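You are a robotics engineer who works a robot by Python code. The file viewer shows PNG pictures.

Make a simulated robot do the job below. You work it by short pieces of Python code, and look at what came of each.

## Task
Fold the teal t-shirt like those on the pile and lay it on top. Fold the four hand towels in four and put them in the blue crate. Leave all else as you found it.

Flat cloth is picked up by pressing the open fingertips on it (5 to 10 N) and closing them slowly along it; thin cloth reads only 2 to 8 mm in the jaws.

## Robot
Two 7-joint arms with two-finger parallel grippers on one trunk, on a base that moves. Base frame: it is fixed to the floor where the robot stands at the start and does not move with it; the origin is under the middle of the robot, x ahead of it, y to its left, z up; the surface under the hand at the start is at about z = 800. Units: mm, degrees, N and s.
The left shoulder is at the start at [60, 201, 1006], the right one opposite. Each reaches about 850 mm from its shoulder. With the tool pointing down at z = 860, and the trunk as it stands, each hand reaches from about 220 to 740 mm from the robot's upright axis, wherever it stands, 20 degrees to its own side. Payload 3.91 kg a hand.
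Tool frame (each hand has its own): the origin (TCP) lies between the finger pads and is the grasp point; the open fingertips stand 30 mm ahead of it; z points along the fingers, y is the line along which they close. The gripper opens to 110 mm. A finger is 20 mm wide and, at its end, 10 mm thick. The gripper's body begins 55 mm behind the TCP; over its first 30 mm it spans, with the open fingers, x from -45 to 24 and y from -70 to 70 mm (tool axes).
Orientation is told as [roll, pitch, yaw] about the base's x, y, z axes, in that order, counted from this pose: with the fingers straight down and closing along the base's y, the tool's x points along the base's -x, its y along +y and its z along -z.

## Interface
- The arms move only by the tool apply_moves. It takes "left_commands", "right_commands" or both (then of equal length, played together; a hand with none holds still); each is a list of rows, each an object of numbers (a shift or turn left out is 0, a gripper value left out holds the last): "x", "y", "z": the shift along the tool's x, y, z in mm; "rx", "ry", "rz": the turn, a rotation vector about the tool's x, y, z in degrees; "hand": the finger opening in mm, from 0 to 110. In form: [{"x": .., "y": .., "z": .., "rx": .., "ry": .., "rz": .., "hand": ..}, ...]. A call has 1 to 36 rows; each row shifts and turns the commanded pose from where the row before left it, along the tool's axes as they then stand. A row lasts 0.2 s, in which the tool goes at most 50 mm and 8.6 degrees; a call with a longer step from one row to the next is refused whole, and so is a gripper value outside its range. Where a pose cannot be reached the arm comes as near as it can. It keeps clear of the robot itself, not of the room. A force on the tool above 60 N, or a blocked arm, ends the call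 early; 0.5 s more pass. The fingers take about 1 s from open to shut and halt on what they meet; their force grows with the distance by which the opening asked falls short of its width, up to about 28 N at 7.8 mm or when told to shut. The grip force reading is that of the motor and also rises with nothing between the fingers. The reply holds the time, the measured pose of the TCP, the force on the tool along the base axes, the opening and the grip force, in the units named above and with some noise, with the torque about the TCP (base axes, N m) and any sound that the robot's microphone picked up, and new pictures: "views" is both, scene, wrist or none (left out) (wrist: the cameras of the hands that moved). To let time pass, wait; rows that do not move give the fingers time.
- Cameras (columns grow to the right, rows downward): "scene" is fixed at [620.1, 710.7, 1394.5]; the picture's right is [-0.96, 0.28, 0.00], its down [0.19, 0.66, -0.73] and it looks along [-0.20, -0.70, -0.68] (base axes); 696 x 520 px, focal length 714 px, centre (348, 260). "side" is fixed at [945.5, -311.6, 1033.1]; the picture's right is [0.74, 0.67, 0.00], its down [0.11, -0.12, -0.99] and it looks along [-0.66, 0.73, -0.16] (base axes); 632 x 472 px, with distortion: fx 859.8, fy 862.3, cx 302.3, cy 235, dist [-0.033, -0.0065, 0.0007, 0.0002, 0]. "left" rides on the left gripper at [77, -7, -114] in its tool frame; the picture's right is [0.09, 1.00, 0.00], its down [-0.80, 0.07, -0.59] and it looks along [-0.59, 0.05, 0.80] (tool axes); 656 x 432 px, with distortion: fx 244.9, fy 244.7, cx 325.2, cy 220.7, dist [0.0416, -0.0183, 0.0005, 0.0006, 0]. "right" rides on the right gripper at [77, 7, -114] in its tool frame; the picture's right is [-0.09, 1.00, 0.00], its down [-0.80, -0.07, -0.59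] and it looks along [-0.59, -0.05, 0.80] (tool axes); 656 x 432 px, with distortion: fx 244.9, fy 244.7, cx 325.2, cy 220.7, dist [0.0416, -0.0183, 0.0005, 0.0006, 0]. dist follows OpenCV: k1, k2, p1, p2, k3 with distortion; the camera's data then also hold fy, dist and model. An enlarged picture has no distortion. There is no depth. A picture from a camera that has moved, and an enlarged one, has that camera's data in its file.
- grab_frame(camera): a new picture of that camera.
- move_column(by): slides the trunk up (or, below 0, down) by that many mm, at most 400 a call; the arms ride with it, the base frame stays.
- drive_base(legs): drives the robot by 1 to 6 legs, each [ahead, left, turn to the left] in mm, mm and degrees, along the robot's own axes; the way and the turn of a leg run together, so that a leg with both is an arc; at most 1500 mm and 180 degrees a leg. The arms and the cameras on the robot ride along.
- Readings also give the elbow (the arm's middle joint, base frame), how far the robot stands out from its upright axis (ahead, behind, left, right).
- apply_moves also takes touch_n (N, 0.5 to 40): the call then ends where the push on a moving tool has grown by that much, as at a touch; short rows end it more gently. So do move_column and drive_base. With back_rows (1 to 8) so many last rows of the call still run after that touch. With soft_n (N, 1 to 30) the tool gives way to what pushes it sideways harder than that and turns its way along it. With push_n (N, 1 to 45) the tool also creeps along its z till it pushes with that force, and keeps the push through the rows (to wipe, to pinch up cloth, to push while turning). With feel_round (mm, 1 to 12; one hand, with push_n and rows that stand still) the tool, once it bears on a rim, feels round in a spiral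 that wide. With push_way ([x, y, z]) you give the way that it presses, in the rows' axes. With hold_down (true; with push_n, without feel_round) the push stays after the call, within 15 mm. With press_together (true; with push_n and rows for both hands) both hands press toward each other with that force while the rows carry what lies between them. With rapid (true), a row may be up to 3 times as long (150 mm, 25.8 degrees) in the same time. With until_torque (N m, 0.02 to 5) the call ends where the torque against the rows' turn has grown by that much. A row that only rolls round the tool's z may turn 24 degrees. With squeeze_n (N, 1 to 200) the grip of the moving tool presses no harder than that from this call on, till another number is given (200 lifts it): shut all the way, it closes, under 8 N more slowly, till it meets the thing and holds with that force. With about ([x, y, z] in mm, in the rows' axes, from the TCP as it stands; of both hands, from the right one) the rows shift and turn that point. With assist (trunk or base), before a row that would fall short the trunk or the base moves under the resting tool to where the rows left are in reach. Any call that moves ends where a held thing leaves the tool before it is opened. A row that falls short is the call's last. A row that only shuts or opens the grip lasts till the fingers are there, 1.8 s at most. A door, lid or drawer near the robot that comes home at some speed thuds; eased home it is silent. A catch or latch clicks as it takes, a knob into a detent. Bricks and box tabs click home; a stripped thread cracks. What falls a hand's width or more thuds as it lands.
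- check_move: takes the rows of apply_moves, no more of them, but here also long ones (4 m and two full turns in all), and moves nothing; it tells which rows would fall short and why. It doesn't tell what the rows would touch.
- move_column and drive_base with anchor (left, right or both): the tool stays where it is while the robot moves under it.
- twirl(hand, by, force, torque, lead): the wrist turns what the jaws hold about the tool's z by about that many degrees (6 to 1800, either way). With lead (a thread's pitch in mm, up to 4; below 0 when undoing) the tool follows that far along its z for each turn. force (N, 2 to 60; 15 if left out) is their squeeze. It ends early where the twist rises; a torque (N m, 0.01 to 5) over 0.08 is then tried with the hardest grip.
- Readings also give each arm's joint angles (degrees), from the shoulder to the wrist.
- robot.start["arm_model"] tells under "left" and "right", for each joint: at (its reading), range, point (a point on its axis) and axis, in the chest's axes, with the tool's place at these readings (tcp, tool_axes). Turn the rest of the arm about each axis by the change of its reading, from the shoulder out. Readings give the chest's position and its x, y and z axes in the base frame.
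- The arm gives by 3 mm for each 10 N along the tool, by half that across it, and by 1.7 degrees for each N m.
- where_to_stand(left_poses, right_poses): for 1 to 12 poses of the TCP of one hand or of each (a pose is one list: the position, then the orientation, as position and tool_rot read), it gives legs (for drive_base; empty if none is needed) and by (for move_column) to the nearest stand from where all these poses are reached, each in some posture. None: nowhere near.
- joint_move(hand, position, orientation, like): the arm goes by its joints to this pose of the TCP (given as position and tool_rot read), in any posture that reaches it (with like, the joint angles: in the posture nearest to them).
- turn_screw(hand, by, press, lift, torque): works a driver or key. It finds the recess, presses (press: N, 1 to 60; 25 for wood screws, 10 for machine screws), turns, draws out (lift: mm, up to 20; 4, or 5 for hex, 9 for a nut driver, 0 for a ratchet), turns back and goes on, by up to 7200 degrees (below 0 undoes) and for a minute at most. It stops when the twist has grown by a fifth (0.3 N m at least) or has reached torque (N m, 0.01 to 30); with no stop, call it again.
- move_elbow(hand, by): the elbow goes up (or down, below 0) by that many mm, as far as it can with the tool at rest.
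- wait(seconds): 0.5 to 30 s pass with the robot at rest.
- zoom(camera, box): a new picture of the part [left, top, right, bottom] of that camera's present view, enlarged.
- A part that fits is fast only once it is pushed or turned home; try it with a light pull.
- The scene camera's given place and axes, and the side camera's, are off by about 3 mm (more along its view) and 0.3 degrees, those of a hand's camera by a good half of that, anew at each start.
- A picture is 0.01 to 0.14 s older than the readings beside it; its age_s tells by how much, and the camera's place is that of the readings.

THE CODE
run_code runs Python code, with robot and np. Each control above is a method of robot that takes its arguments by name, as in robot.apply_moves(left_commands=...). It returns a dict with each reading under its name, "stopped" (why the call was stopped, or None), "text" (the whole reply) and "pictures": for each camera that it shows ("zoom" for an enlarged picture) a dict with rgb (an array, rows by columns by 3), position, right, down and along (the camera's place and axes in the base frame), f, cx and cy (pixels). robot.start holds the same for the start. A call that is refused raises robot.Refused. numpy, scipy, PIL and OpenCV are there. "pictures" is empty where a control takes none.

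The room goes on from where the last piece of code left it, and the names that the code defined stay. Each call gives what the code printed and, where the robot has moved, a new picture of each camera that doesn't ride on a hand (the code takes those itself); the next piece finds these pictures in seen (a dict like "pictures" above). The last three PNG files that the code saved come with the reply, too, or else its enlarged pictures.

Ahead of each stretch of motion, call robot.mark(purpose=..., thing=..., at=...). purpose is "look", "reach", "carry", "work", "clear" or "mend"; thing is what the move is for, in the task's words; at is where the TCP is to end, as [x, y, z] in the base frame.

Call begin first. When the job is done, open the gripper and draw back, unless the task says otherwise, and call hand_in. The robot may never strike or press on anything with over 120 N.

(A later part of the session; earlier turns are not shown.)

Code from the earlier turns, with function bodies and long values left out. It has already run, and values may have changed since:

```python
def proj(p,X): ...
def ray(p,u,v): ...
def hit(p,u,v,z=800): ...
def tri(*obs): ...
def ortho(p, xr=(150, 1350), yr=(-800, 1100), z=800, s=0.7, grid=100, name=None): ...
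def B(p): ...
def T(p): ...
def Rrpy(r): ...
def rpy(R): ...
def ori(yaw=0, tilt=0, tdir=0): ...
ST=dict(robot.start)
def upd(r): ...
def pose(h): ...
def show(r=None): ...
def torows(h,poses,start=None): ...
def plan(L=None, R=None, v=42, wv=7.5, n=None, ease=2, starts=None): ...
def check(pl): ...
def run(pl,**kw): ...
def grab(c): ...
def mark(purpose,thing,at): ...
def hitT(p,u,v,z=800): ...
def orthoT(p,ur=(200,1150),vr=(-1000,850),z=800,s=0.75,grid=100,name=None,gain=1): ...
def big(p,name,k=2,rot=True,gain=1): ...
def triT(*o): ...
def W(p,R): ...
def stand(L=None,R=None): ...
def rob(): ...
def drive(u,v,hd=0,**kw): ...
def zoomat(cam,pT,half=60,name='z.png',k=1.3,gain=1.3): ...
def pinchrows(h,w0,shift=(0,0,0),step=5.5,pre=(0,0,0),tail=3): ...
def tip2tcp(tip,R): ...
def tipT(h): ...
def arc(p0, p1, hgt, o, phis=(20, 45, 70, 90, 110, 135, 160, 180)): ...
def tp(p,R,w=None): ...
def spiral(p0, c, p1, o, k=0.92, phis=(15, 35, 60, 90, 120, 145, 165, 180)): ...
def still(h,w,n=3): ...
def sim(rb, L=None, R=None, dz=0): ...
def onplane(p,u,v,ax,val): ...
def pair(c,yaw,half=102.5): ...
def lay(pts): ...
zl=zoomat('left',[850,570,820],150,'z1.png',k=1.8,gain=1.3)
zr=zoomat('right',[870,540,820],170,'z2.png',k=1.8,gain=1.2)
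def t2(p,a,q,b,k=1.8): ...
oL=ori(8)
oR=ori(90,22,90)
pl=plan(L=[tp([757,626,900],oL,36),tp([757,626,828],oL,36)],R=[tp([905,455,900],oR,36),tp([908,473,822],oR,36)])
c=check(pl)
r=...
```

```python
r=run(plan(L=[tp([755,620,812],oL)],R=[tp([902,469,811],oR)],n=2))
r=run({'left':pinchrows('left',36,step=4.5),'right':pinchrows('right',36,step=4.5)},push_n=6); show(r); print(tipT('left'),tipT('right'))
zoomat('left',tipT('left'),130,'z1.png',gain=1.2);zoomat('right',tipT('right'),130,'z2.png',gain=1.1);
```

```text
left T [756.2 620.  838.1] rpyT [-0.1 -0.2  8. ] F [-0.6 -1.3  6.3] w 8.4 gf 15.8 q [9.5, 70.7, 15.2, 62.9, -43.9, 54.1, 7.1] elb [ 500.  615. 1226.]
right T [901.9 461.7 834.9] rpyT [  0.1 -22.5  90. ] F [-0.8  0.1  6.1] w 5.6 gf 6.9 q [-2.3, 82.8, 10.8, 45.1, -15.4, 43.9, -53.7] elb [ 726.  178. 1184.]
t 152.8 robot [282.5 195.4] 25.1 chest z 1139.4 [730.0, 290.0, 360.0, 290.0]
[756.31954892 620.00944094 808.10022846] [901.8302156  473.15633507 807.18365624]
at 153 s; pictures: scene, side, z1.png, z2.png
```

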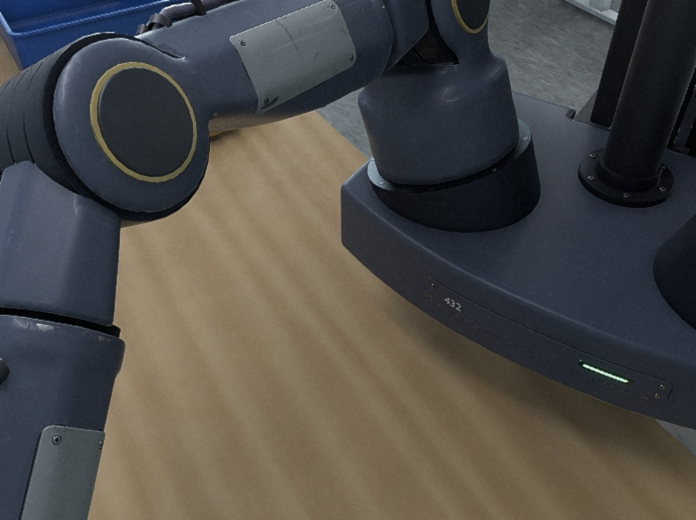

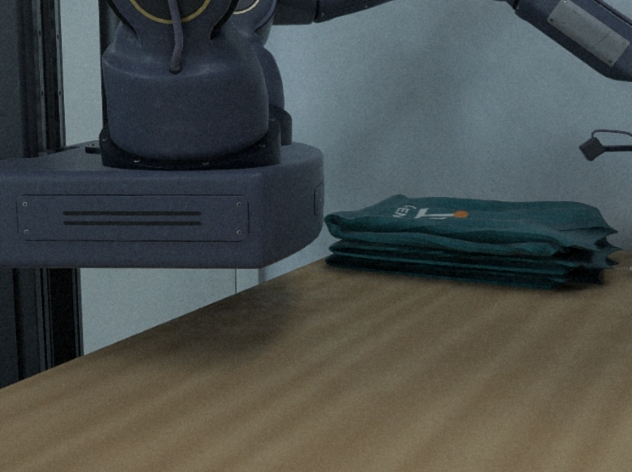

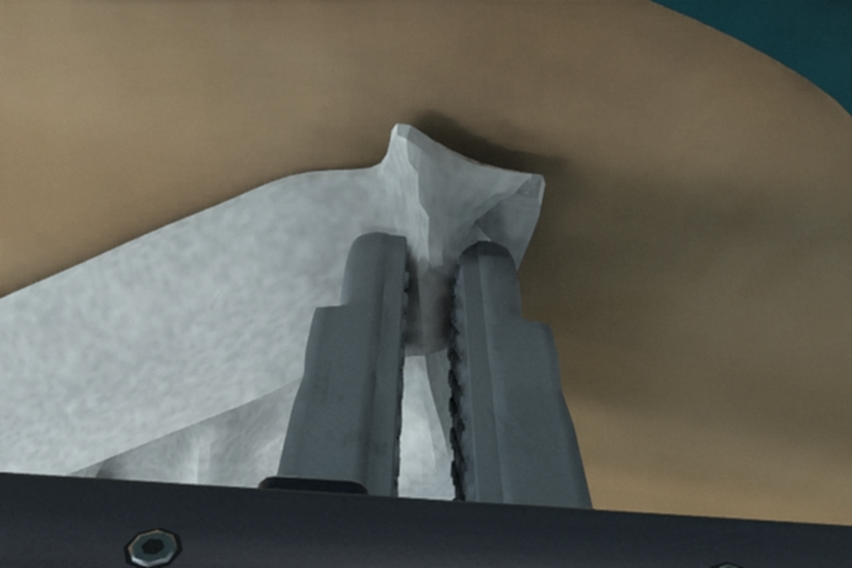

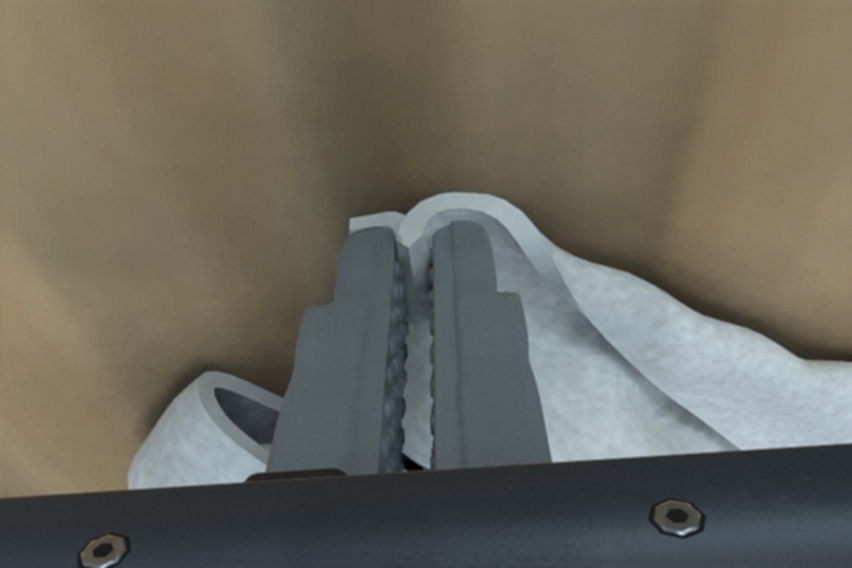

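```python
Lw=[];Rw=[]
for c,az,yl,yr,t in [([830,546,900],135,20,70,8),([825,520,1080],128,28,45,15),([815,470,1250],118,27,28,28),([805,440,1340],115,25,25,35)]:
    l,r_=pair(c,az,103);Lw.append(tp(l,ori(yl,t,25)));Rw.append(tp(r_,ori(yr,t+8*(c[2]<1200),45 if c[2]<1200 else 25)))
pl=plan(L=Lw,R=Rw,v=35);c=check(pl)
if 'every row' in c['text']:
    mark('carry','white hand towel',Lw[-1][0]); r=run(pl); show(r)
a=grab('left');b=grab('right');big(a,'left.png',1.5);big(b,'right.png',1.5)
```

```text
19 rows: every row is in reach
left T [ 747.3  525.6 1361.3] rpyT [  0.1 -34.6  24.6] F [0.1 0.1 0.3] w 8.0 gf 14.5 q [-18.0, 24.0, 20.5, 62.6, -43.5, 76.7, 32.3] elb [ 343.  518. 1444.]
right T [ 832.4  342.  1362.1] rpyT [ -0.5 -34.8  25.2] F [ 0.5 -0.4 -0.6] w 5.2 gf 5.0 q [-44.4, 24.5, -21.5, 62.4, -23.5, 70.6, 23.3] elb [ 518.   68. 1462.]
t 157.1 robot [282.5 195.4] 25.1 chest z 1139.7 [590.0, 290.0, 350.0, 300.0]
at 157 s; pictures: scene, side, left.png, right.png
```

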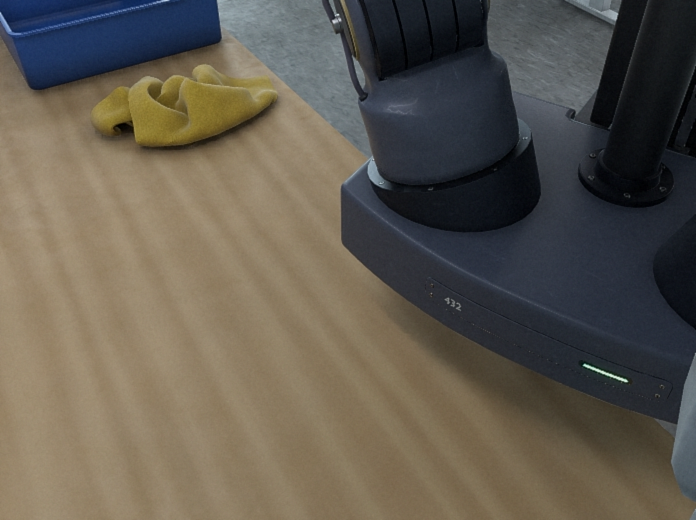

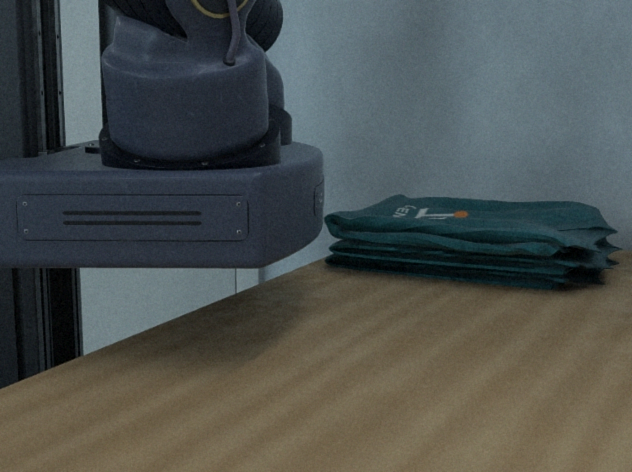

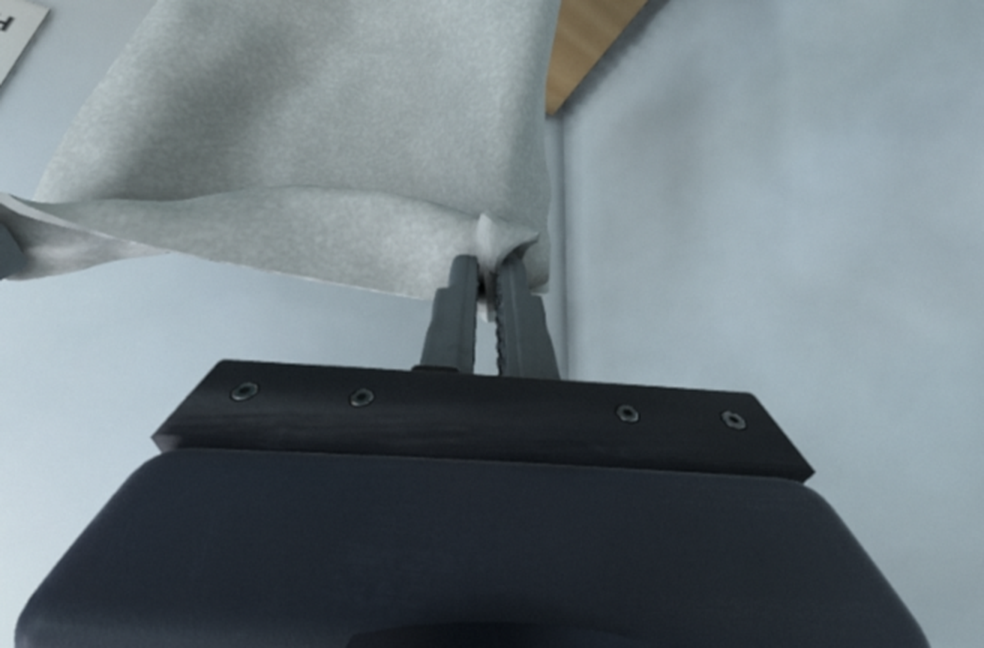

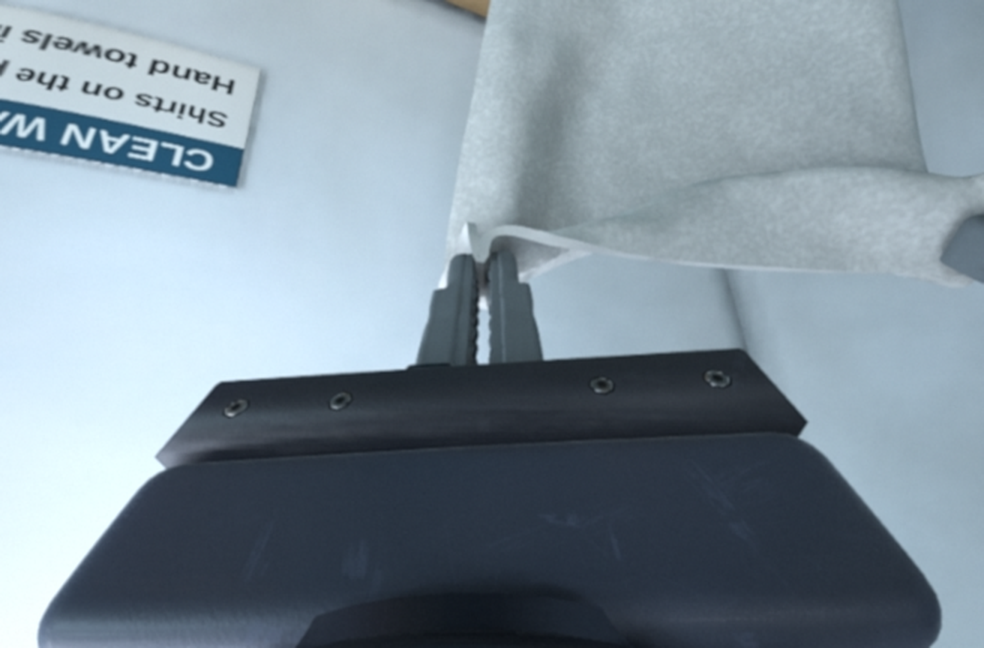

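```python
mark('carry','white hand towel',[710,55,1361])
r=drive(160,-40,0); show(r); print(tipT('left'),tipT('right'))
sc=grab('scene');sd=grab('side');big(sc,'sc.png',1.6,gain=1.2)
```

```text
left T [ 718.9   63.3 1361.8] rpyT [  0.1 -34.8  -0.2] F [-0.1  0.1  0.5] w 7.3 gf 13.5 q [-18.0, 23.9, 20.5, 62.8, -43.6, 76.5, 32.5] elb [ 348.  227. 1445.]
right T [ 718.4 -139.6 1362.4] rpyT [ -0.4 -34.9   0.3] F [-0.  -0.8 -0.3] w 4.9 gf 4.9 q [-44.5, 24.4, -21.5, 62.5, -23.5, 70.6, 23.3] elb [ 319. -256. 1463.]
t 159.6 robot [156.5 -39.4] 0.1 chest z 1139.7 [590.0, 290.0, 350.0, 300.0]
[ 736.03276729   63.25262483 1337.16556125] [ 735.58948952 -139.71370229 1337.79604332]
at 160 s; pictures: scene, side, sc.png
```

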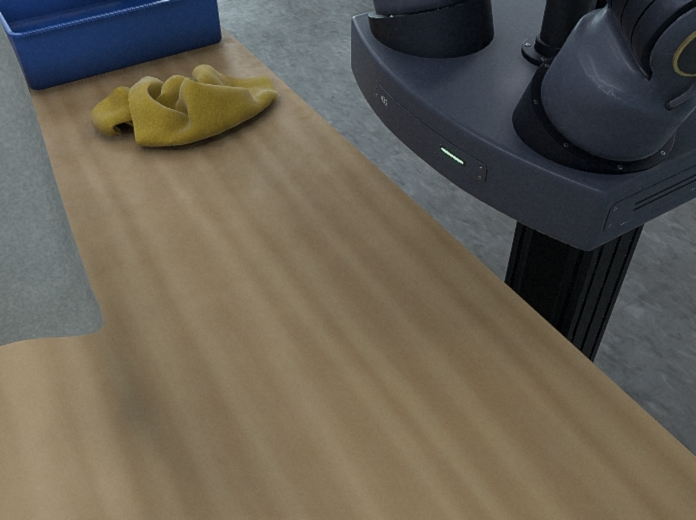

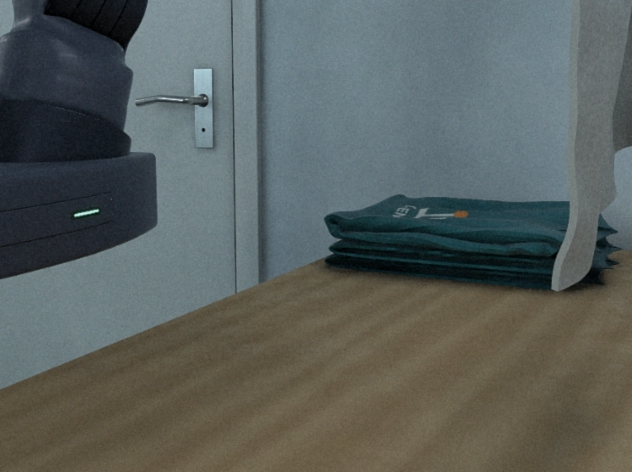

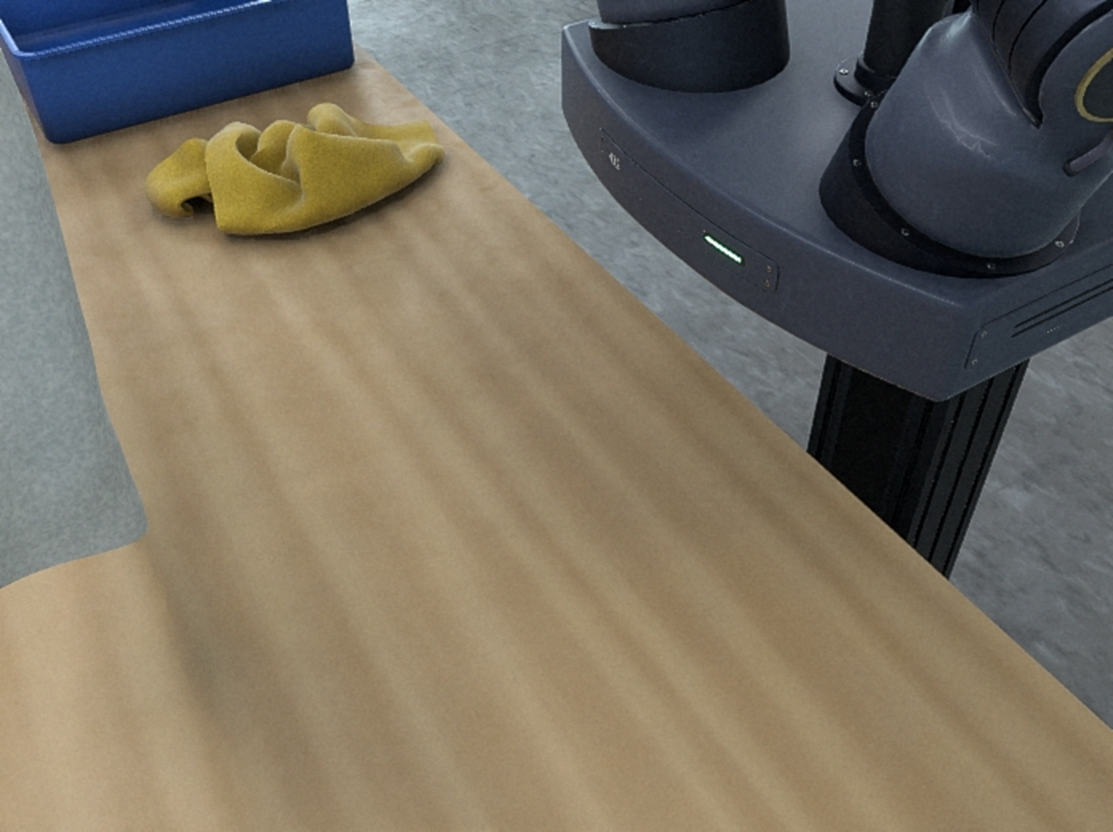

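```python
print(triT((sc,102,326),(sd,555,289)), triT((sc,102,326),(sd,612,190)),triT((sc,102,326),(sd,600,212)))
print(onplane(sd,555,289,1,-170),onplane(sc,102,326,0,730))
z=robot.zoom(camera='side',box=[392,0,632,320])['pictures']['zoom'];big(z,'z1.png',1.6,gain=1.6)
```

```text
(array([739.4,  25.7, 902.4]), array([9.6, 9.6])) (array([754.4,  91.8, 965.3]), array([0.6, 0.6])) (array([751.1,  76.6, 950.7]), array([1.6, 1.6]))
[ 763. -170.  948.] [ 730. -218.  655.]
at 163 s; pictures: z1.png
```

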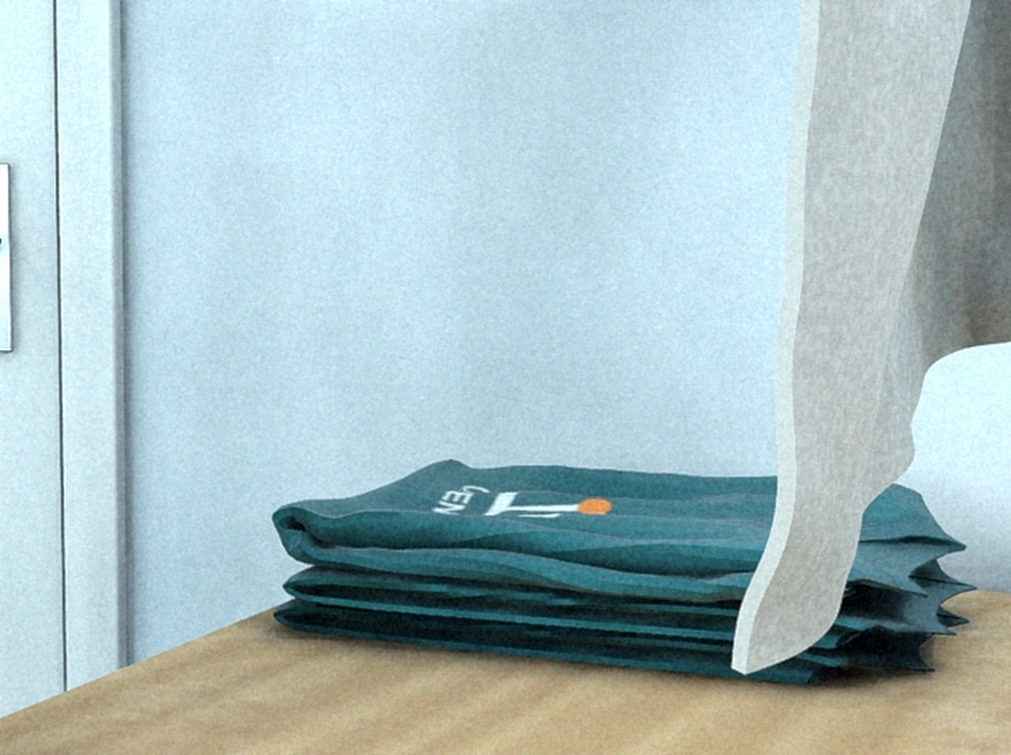

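```python
def drape(pts,vc,half,yaw=0):
    Lw=[];Rw=[]
    for u,z,t in pts:
        o=ori(yaw,t,0);Lw.append(tp([u,vc+half,z],o));Rw.append(tp([u,vc-half,z],o))
    return Lw,Rw
Lw,Rw=drape([(850,1290,42),(905,1215,45),(880,1175,42),(810,1140,38),(690,1060,28),(570,935,15),(500,850,5),(470,818,0)],-38,103)
pl=plan(L=Lw,R=Rw,v=35);c=check(pl)
if 'every row' in c['text']:
    mark('work','white hand towel',Lw[-1][0]); r=run(pl); show(r)
sc=grab('scene');orthoT(sc,ur=(350,950),vr=(-350,300),s=1.6,grid=50,name='oS.png',z=804,gain=1.2);a=grab('left');b=grab('right');big(a,'left.png',1.5);big(b,'right.png',1.5)
```

```text
25 rows: every row is in reach
left T [469.6  65.7 848.5] rpyT [0.  0.1 0.2] F [0.1 0.2 0.1] w 7.3 gf 13.2 q [-19.7, 54.4, -6.4, 129.0, -81.0, 14.3, 97.2] elb [ 477.  141. 1357.]
right T [ 469.4 -139.9  847.7] rpyT [-0.   0.1  0.1] F [ 0.1 -0.  -0.3] w 4.9 gf 4.9 q [-34.3, 57.8, -20.7, 128.6, -20.9, 3.2, 42.7] elb [ 455. -152. 1365.]
t 170.2 robot [156.5 -39.2] 0.1 chest z 1140.0 [400.0, 290.0, 290.0, 300.0]
at 170 s; pictures: scene, side, oS.png, left.png, right.png
```

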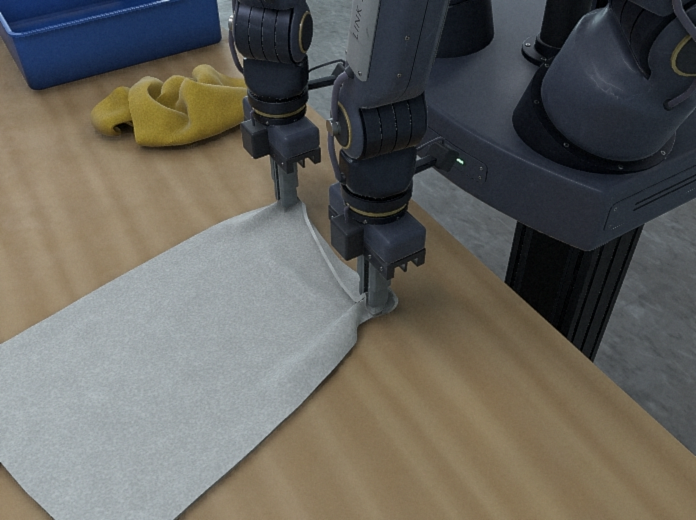

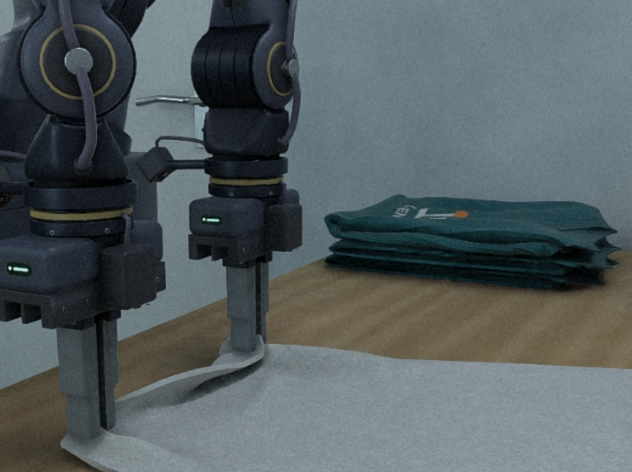

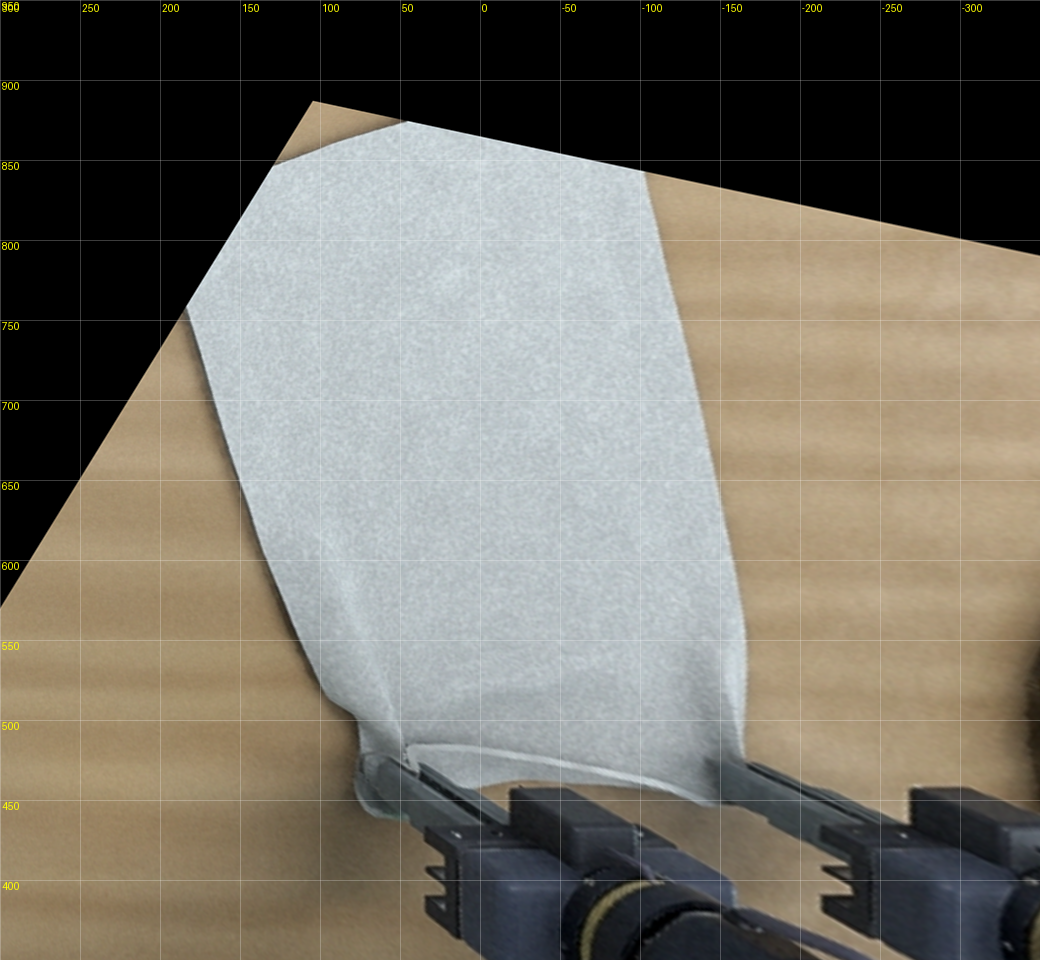

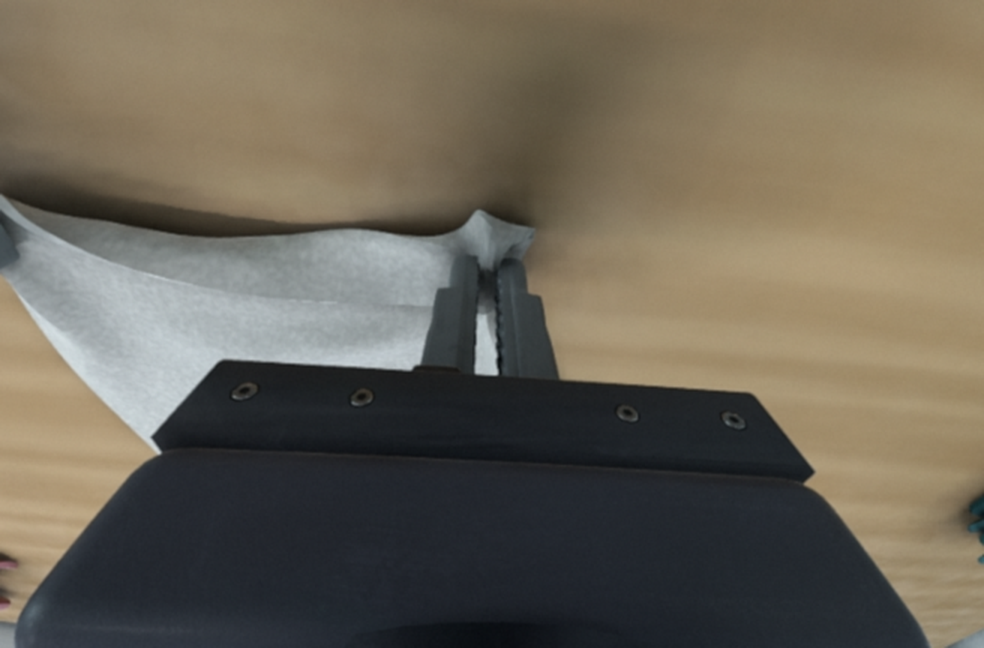

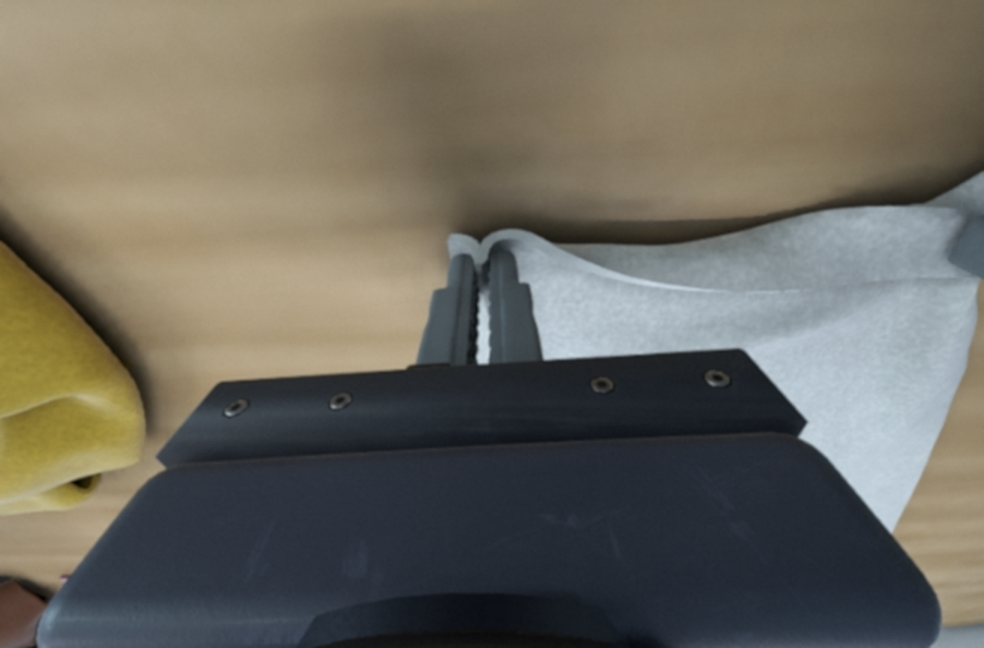

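```python
mark('clear','white hand towel',[560,110,1030])
p0=plan(L=[tp([470,75,822],ori(0),36)],R=[tp([470,-150,822],ori(0),36)],n=2)
r=run({h:x+[dict(x=0.)] for h,x in p0.items()})
r=run(plan(L=[tp([475,85,880],ori(0)),tp([560,160,1030],ori(0,5))],R=[tp([475,-155,880],ori(0)),tp([600,-190,1030],ori(0,5))])); show(r)
sc=grab('scene');a=grab('left');b=grab('right')
orthoT(sc,ur=(350,980),vr=(-300,300),s=1.6,grid=50,name='oS.png',z=804,gain=1.2);orthoT(a,ur=(350,980),vr=(-300,300),s=1.6,grid=50,name='oL.png',z=804,gain=1.2);orthoT(b,ur=(350,980),vr=(-300,300),s=1.6,grid=50,name='oR.png',z=804,gain=1.1);
```

```text
left T [ 555.7  160.4 1059.8] rpyT [ 0.1 -5.1  0. ] F [-0.2 -0.3  0.3] w 35.3 gf 0.0 q [7.8, 16.0, 18.1, 116.9, -33.7, 51.1, 30.9] elb [ 310.  284. 1441.]
right T [ 596.8 -190.6 1059.9] rpyT [ 0.1 -5.2 -0.2] F [-0.3 -0.   0. ] w 36.0 gf 0.0 q [-28.3, 24.9, -17.7, 108.1, -17.9, 48.3, 23.6] elb [ 344. -284. 1451.]
t 173.5 robot [156.5 -39.2] 0.1 chest z 1140.0 [480.0, 290.0, 400.0, 300.0]
at 174 s; pictures: scene, side, oS.png, oL.png, oR.png
```

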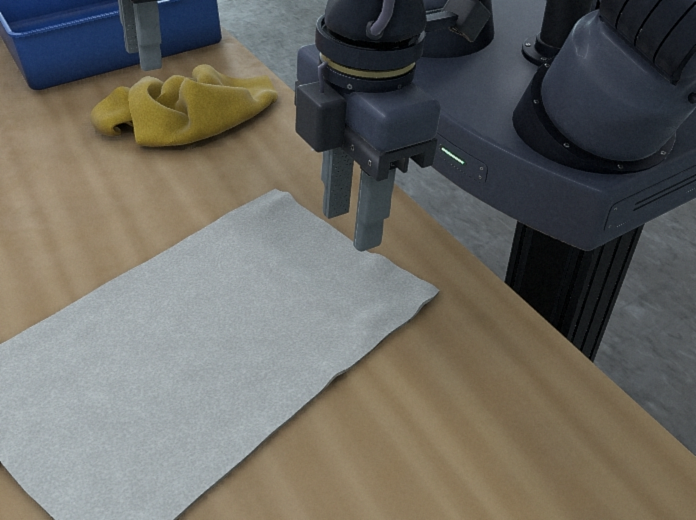

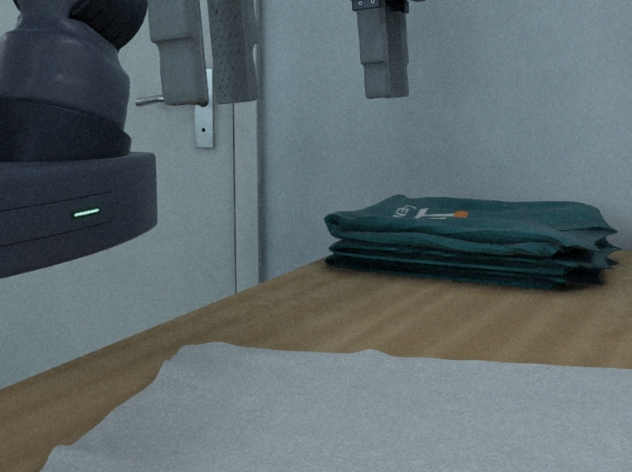

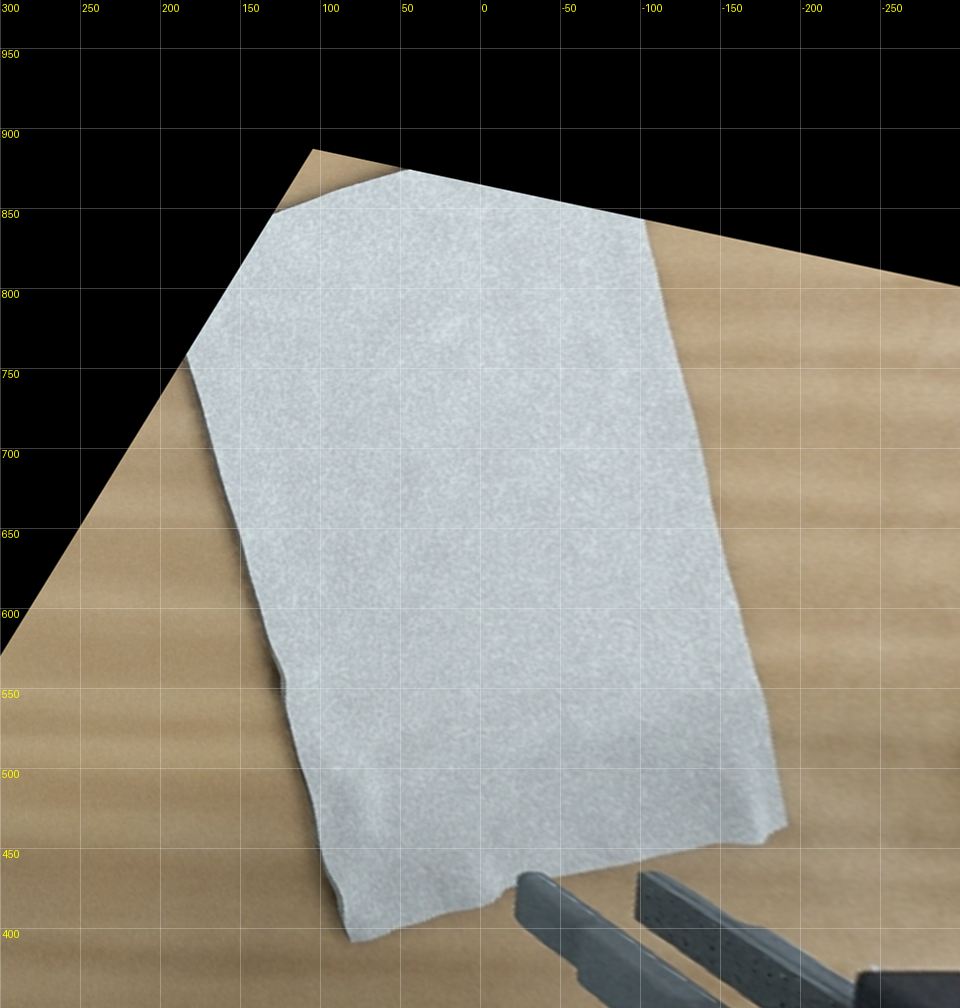

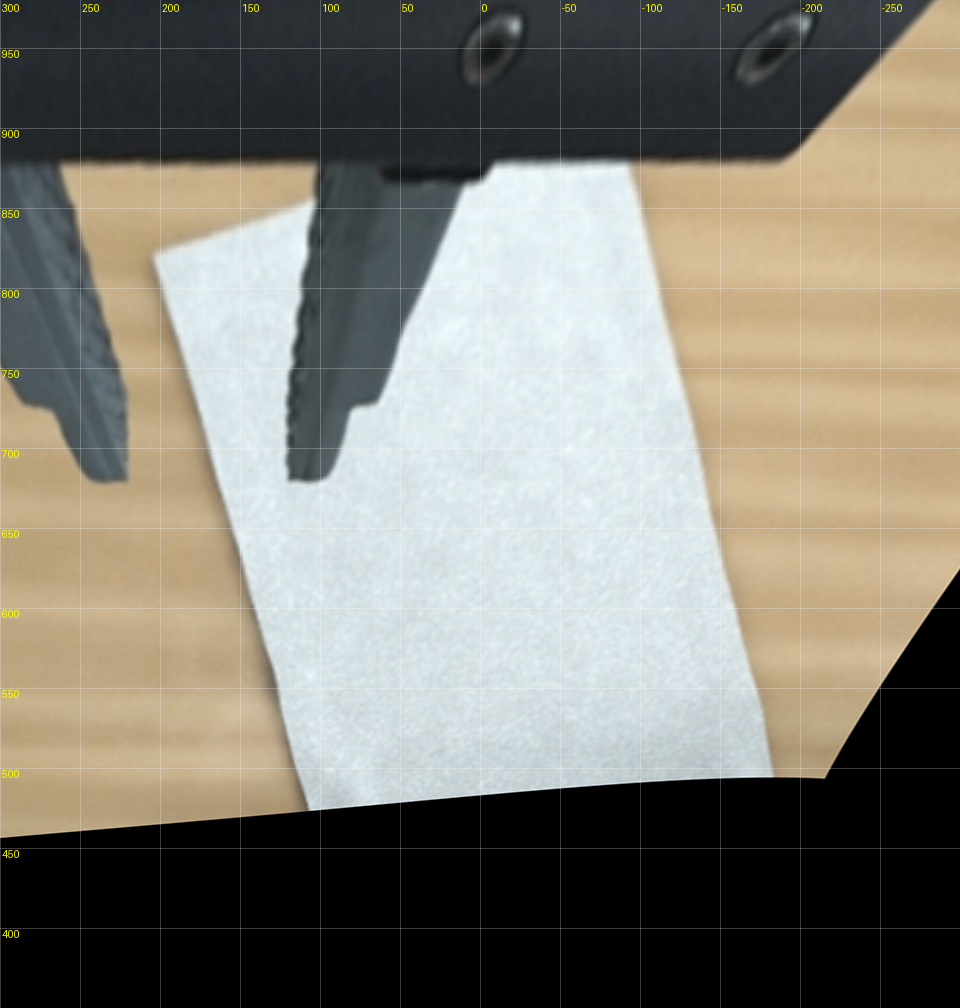

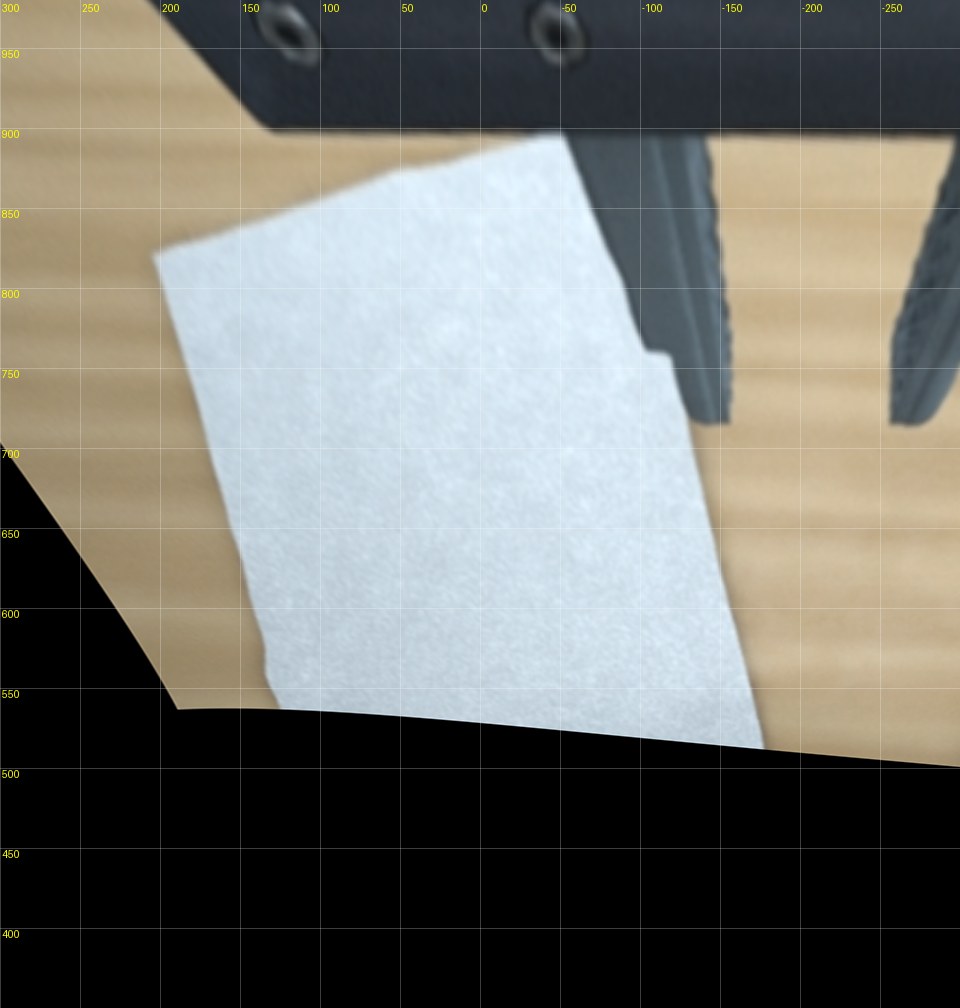

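```python
def pinch(L=None,R=None,w=36,step=4,push=6,shiftL=(0,0,0),shiftR=(0,0,0),preL=(0,0,0),preR=(0,0,0)):
    pl={}
    for h,on,sh,pre in(('left',L,shiftL,preL),('right',R,shiftR,preR)):
        if not on: continue
        p,Q=pose(h); ws=list(np.linspace(w,12,int(np.ceil((w-12)/step))+1)[1:])+[0.]; n=len(ws); d=Q.T@B(sh); e=Q.T@B(pre)
        rows=[dict(x=float(e[0]),y=float(e[1]),z=float(e[2])),dict(x=0.)]; prev=w
        for x in ws:
            f=(prev-x)/w; prev=x; rows.append(dict(x=float(d[0]*f),y=float(d[1]*f),z=float(d[2]*f),hand=float(x)))
        pl[h]=rows+[dict(x=0.)]*3
    r=run(pl,push_n=push); show(r); return r
def midgrips(NL,NR,FL,FR,inset=17):
    NL,NR,FL,FR=[np.array(x,float) for x in(NL,NR,FL,FR)]
    ml=(NL+FL)/2;mr=(NR+FR)/2;d=(ml-mr)/np.linalg.norm(ml-mr)
    return ml-inset*d,mr+inset*d,np.degrees(np.arctan2(d[1],d[0]))-90
gl,gr,ya=midgrips((391,82),(462,-192),(821,205),(905,-87));print(gl,gr,ya)
oL=ori(ya-90);oR=ori(ya+90)
pl=plan(L=[tp([*gl,880],oL,36),tp([*gl,811],oL,36)],R=[tp([*gr,880],oR,36),tp([*gr,811],oR,36)],wv=8.3);c=check(pl)
if 'every row' in c['text']:
    mark('reach','white hand towel',[*gl,834]); r=run(pl); show(r)
a=grab('left');b=grab('right')
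orthoT(a,ur=(350,980),vr=(-300,300),s=1.6,grid=50,name='oL.png',z=804,gain=1.2);orthoT(b,ur=(350,980),vr=(-300,300),s=1.6,grid=50,name='oR.png',z=804,gain=1.1);
```

```text
[610.49015185 127.10370358] [ 679.00984815 -123.10370358] 15.315060462177243
17 rows: every row is in reach
left T [610.9 125.7 841.2] rpyT [  0.2  -0.1 -74.7] F [-0.1 -0.2  0. ] w 35.3 gf 0.0 q [12.4, 56.8, 16.3, 103.8, -64.2, 37.8, -20.3] elb [ 494.  281. 1293.]
right T [ 678.9 -123.9  840. ] rpyT [1.000e-01 1.000e-01 1.056e+02] F [-0.1 -0.3 -0.4] w 36.0 gf 0.0 q [-7.2, 65.4, 3.8, 84.3, -38.0, 40.1, -65.1] elb [ 523. -254. 1285.]
t 177.4 robot [156.5 -39.2] 0.1 chest z 1139.6 [580.0, 290.0, 400.0, 290.0]
at 177 s; pictures: scene, side, oL.png, oR.png
```

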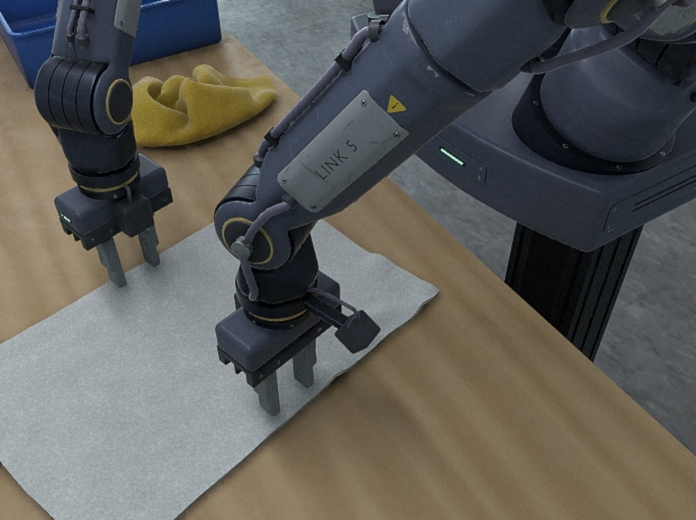

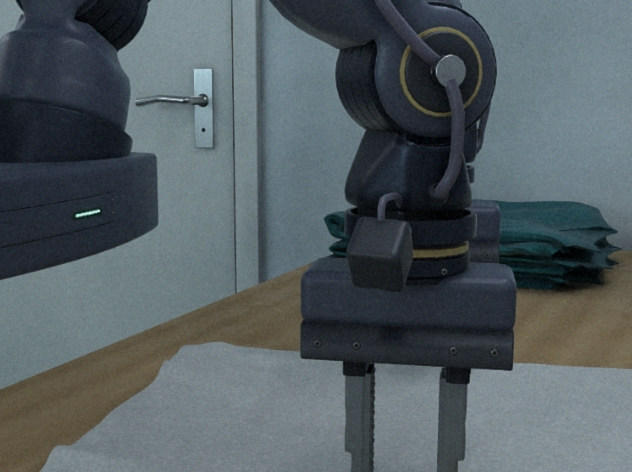

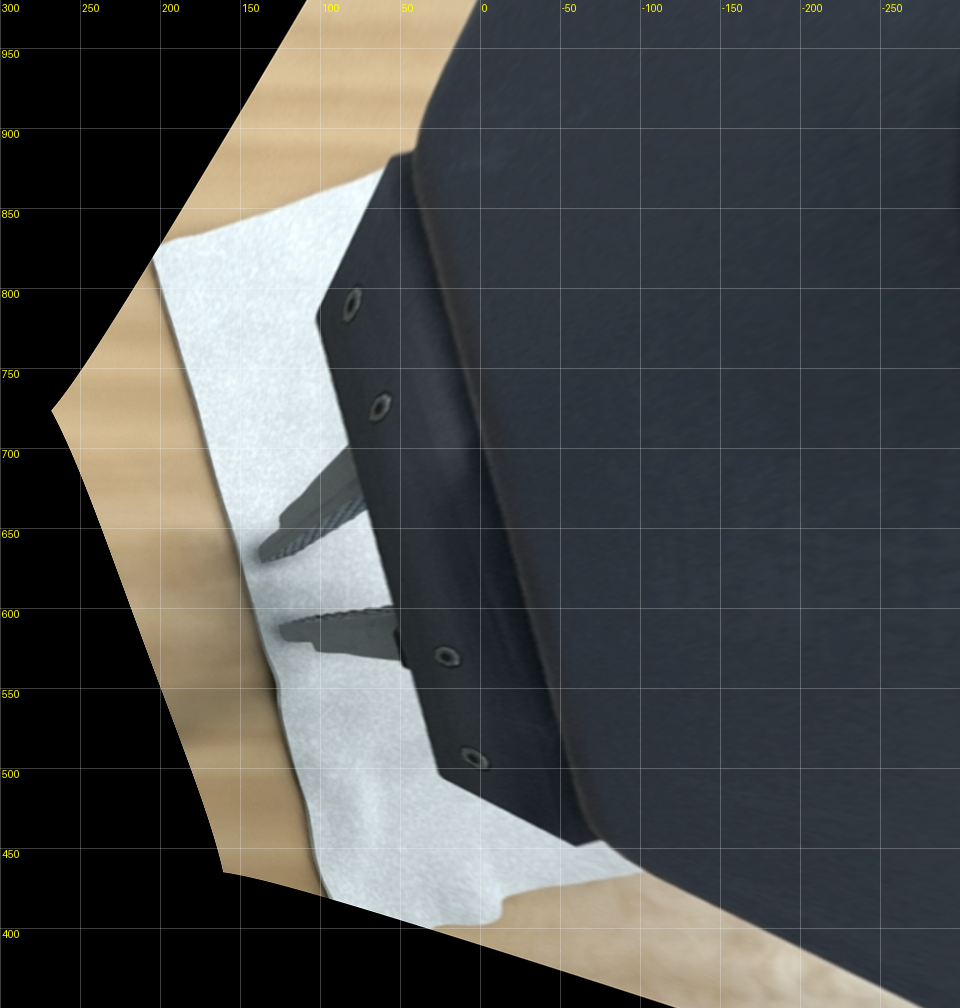

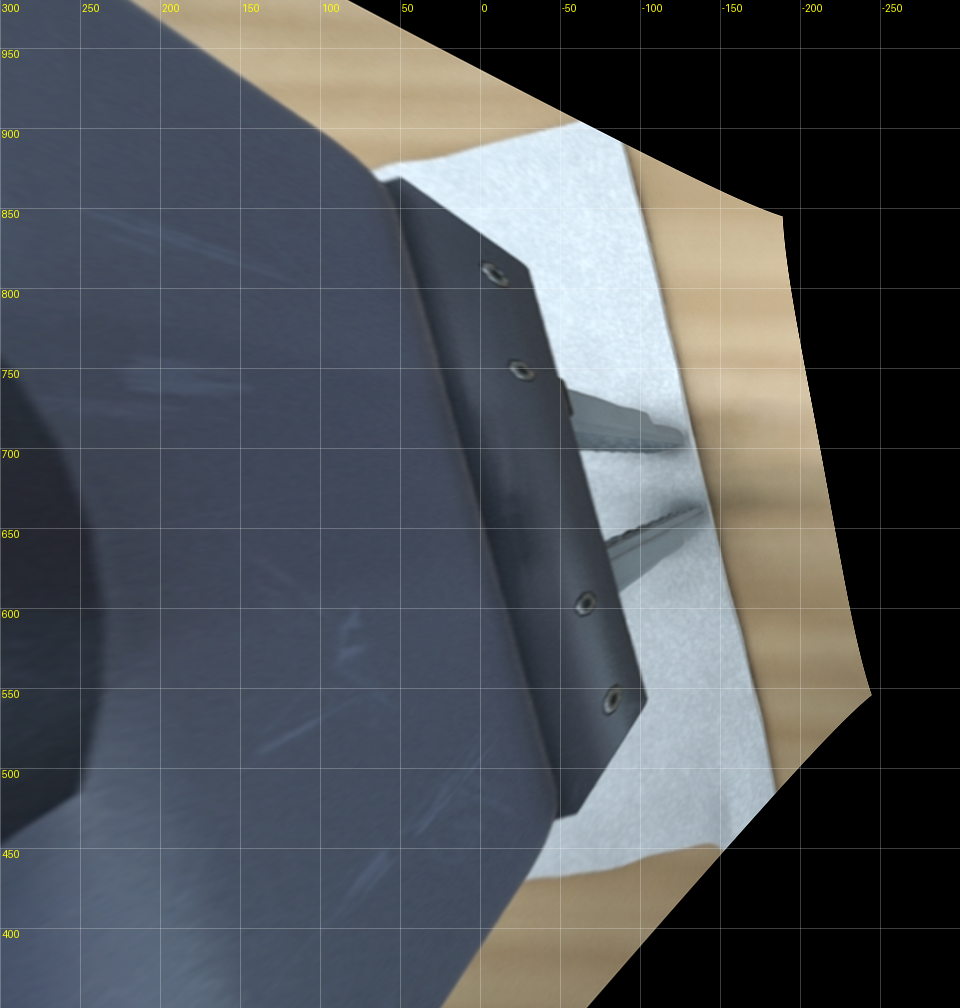

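```python
r=pinch(True,True,preL=(0,0,-4),preR=(1,0,-4))
gl=tipT('left');gr=tipT('right');half=np.linalg.norm((gl-gr)[:2])/2+1; cen=(gl+gr)/2; print(gl,gr,half)
def both(pts,half,yl=-90,yr=90):
    Lw=[];Rw=[]
    for c,ya,t in pts:
        l,r_=pair(c,ya+90,half);Lw.append(tp(l,ori(ya+yl,t,ya)));Rw.append(tp(r_,ori(ya+yr,t,ya)))
    return Lw,Rw
if ST['left_grip_width']>3 and ST['right_grip_width']>3:
    Lw,Rw=both([([cen[0]+5,cen[1],900],ya,3),([cen[0]+50,cen[1]-10,1010],10,14),([775,-35,1050],0,25)],half)
    pl=plan(L=Lw,R=Rw,v=32);c=check(pl)
    if 'every row' in c['text']:
        mark('work','white hand towel',Lw[-1][0]); r=run(pl); show(r)
a=grab('left');b=grab('right');big(a,'left.png',1.5);big(b,'right.png',1.5)
```

```text
left T [611.3 125.8 833.8] rpyT [  0.3   0.  -74.7] F [-0.2  0.4  5.8] w 3.8 gf 28.0 q [12.1, 57.9, 15.5, 103.2, -64.9, 37.1, -19.8] elb [ 498.  279. 1288.]
right T [ 680.5 -122.8  833.8] rpyT [1.000e-01 3.000e-01 1.056e+02] F [-0.1 -0.7  6.5] w 4.2 gf 27.8 q [-7.3, 66.5, 3.6, 83.4, -38.2, 39.9, -65.0] elb [ 526. -251. 1280.]
t 181.1 robot [156.5 -39.2] 0.1 chest z 1139.6 [580.0, 290.0, 390.0, 290.0]
[611.40386177 125.83625982 803.80041123] [ 680.50846154 -122.99072733  803.80045692] 130.12234048133246
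13 rows: every row is in reach
left T [ 762.5   95.8 1074.5] rpyT [ 24.8  -0.2 -90. ] F [-0.2 -1.2  0.4] w 3.5 gf 27.6 q [5.9, 41.0, 28.6, 86.0, -59.2, 50.4, -43.9] elb [ 438.  269. 1372.]
right T [ 761.1 -165.9 1075.5] rpyT [-25.2   0.   89.9] F [-0.1  0.5 -0.5] w 4.2 gf 28.4 q [-13.1, 38.2, 1.4, 86.4, -39.9, 40.8, -52.9] elb [ 423. -289. 1406.]
t 184.3 robot [156.5 -39.2] 0.1 chest z 1139.8 [630.0, 290.0, 390.0, 320.0]
at 184 s; pictures: scene, side, left.png, right.png
```

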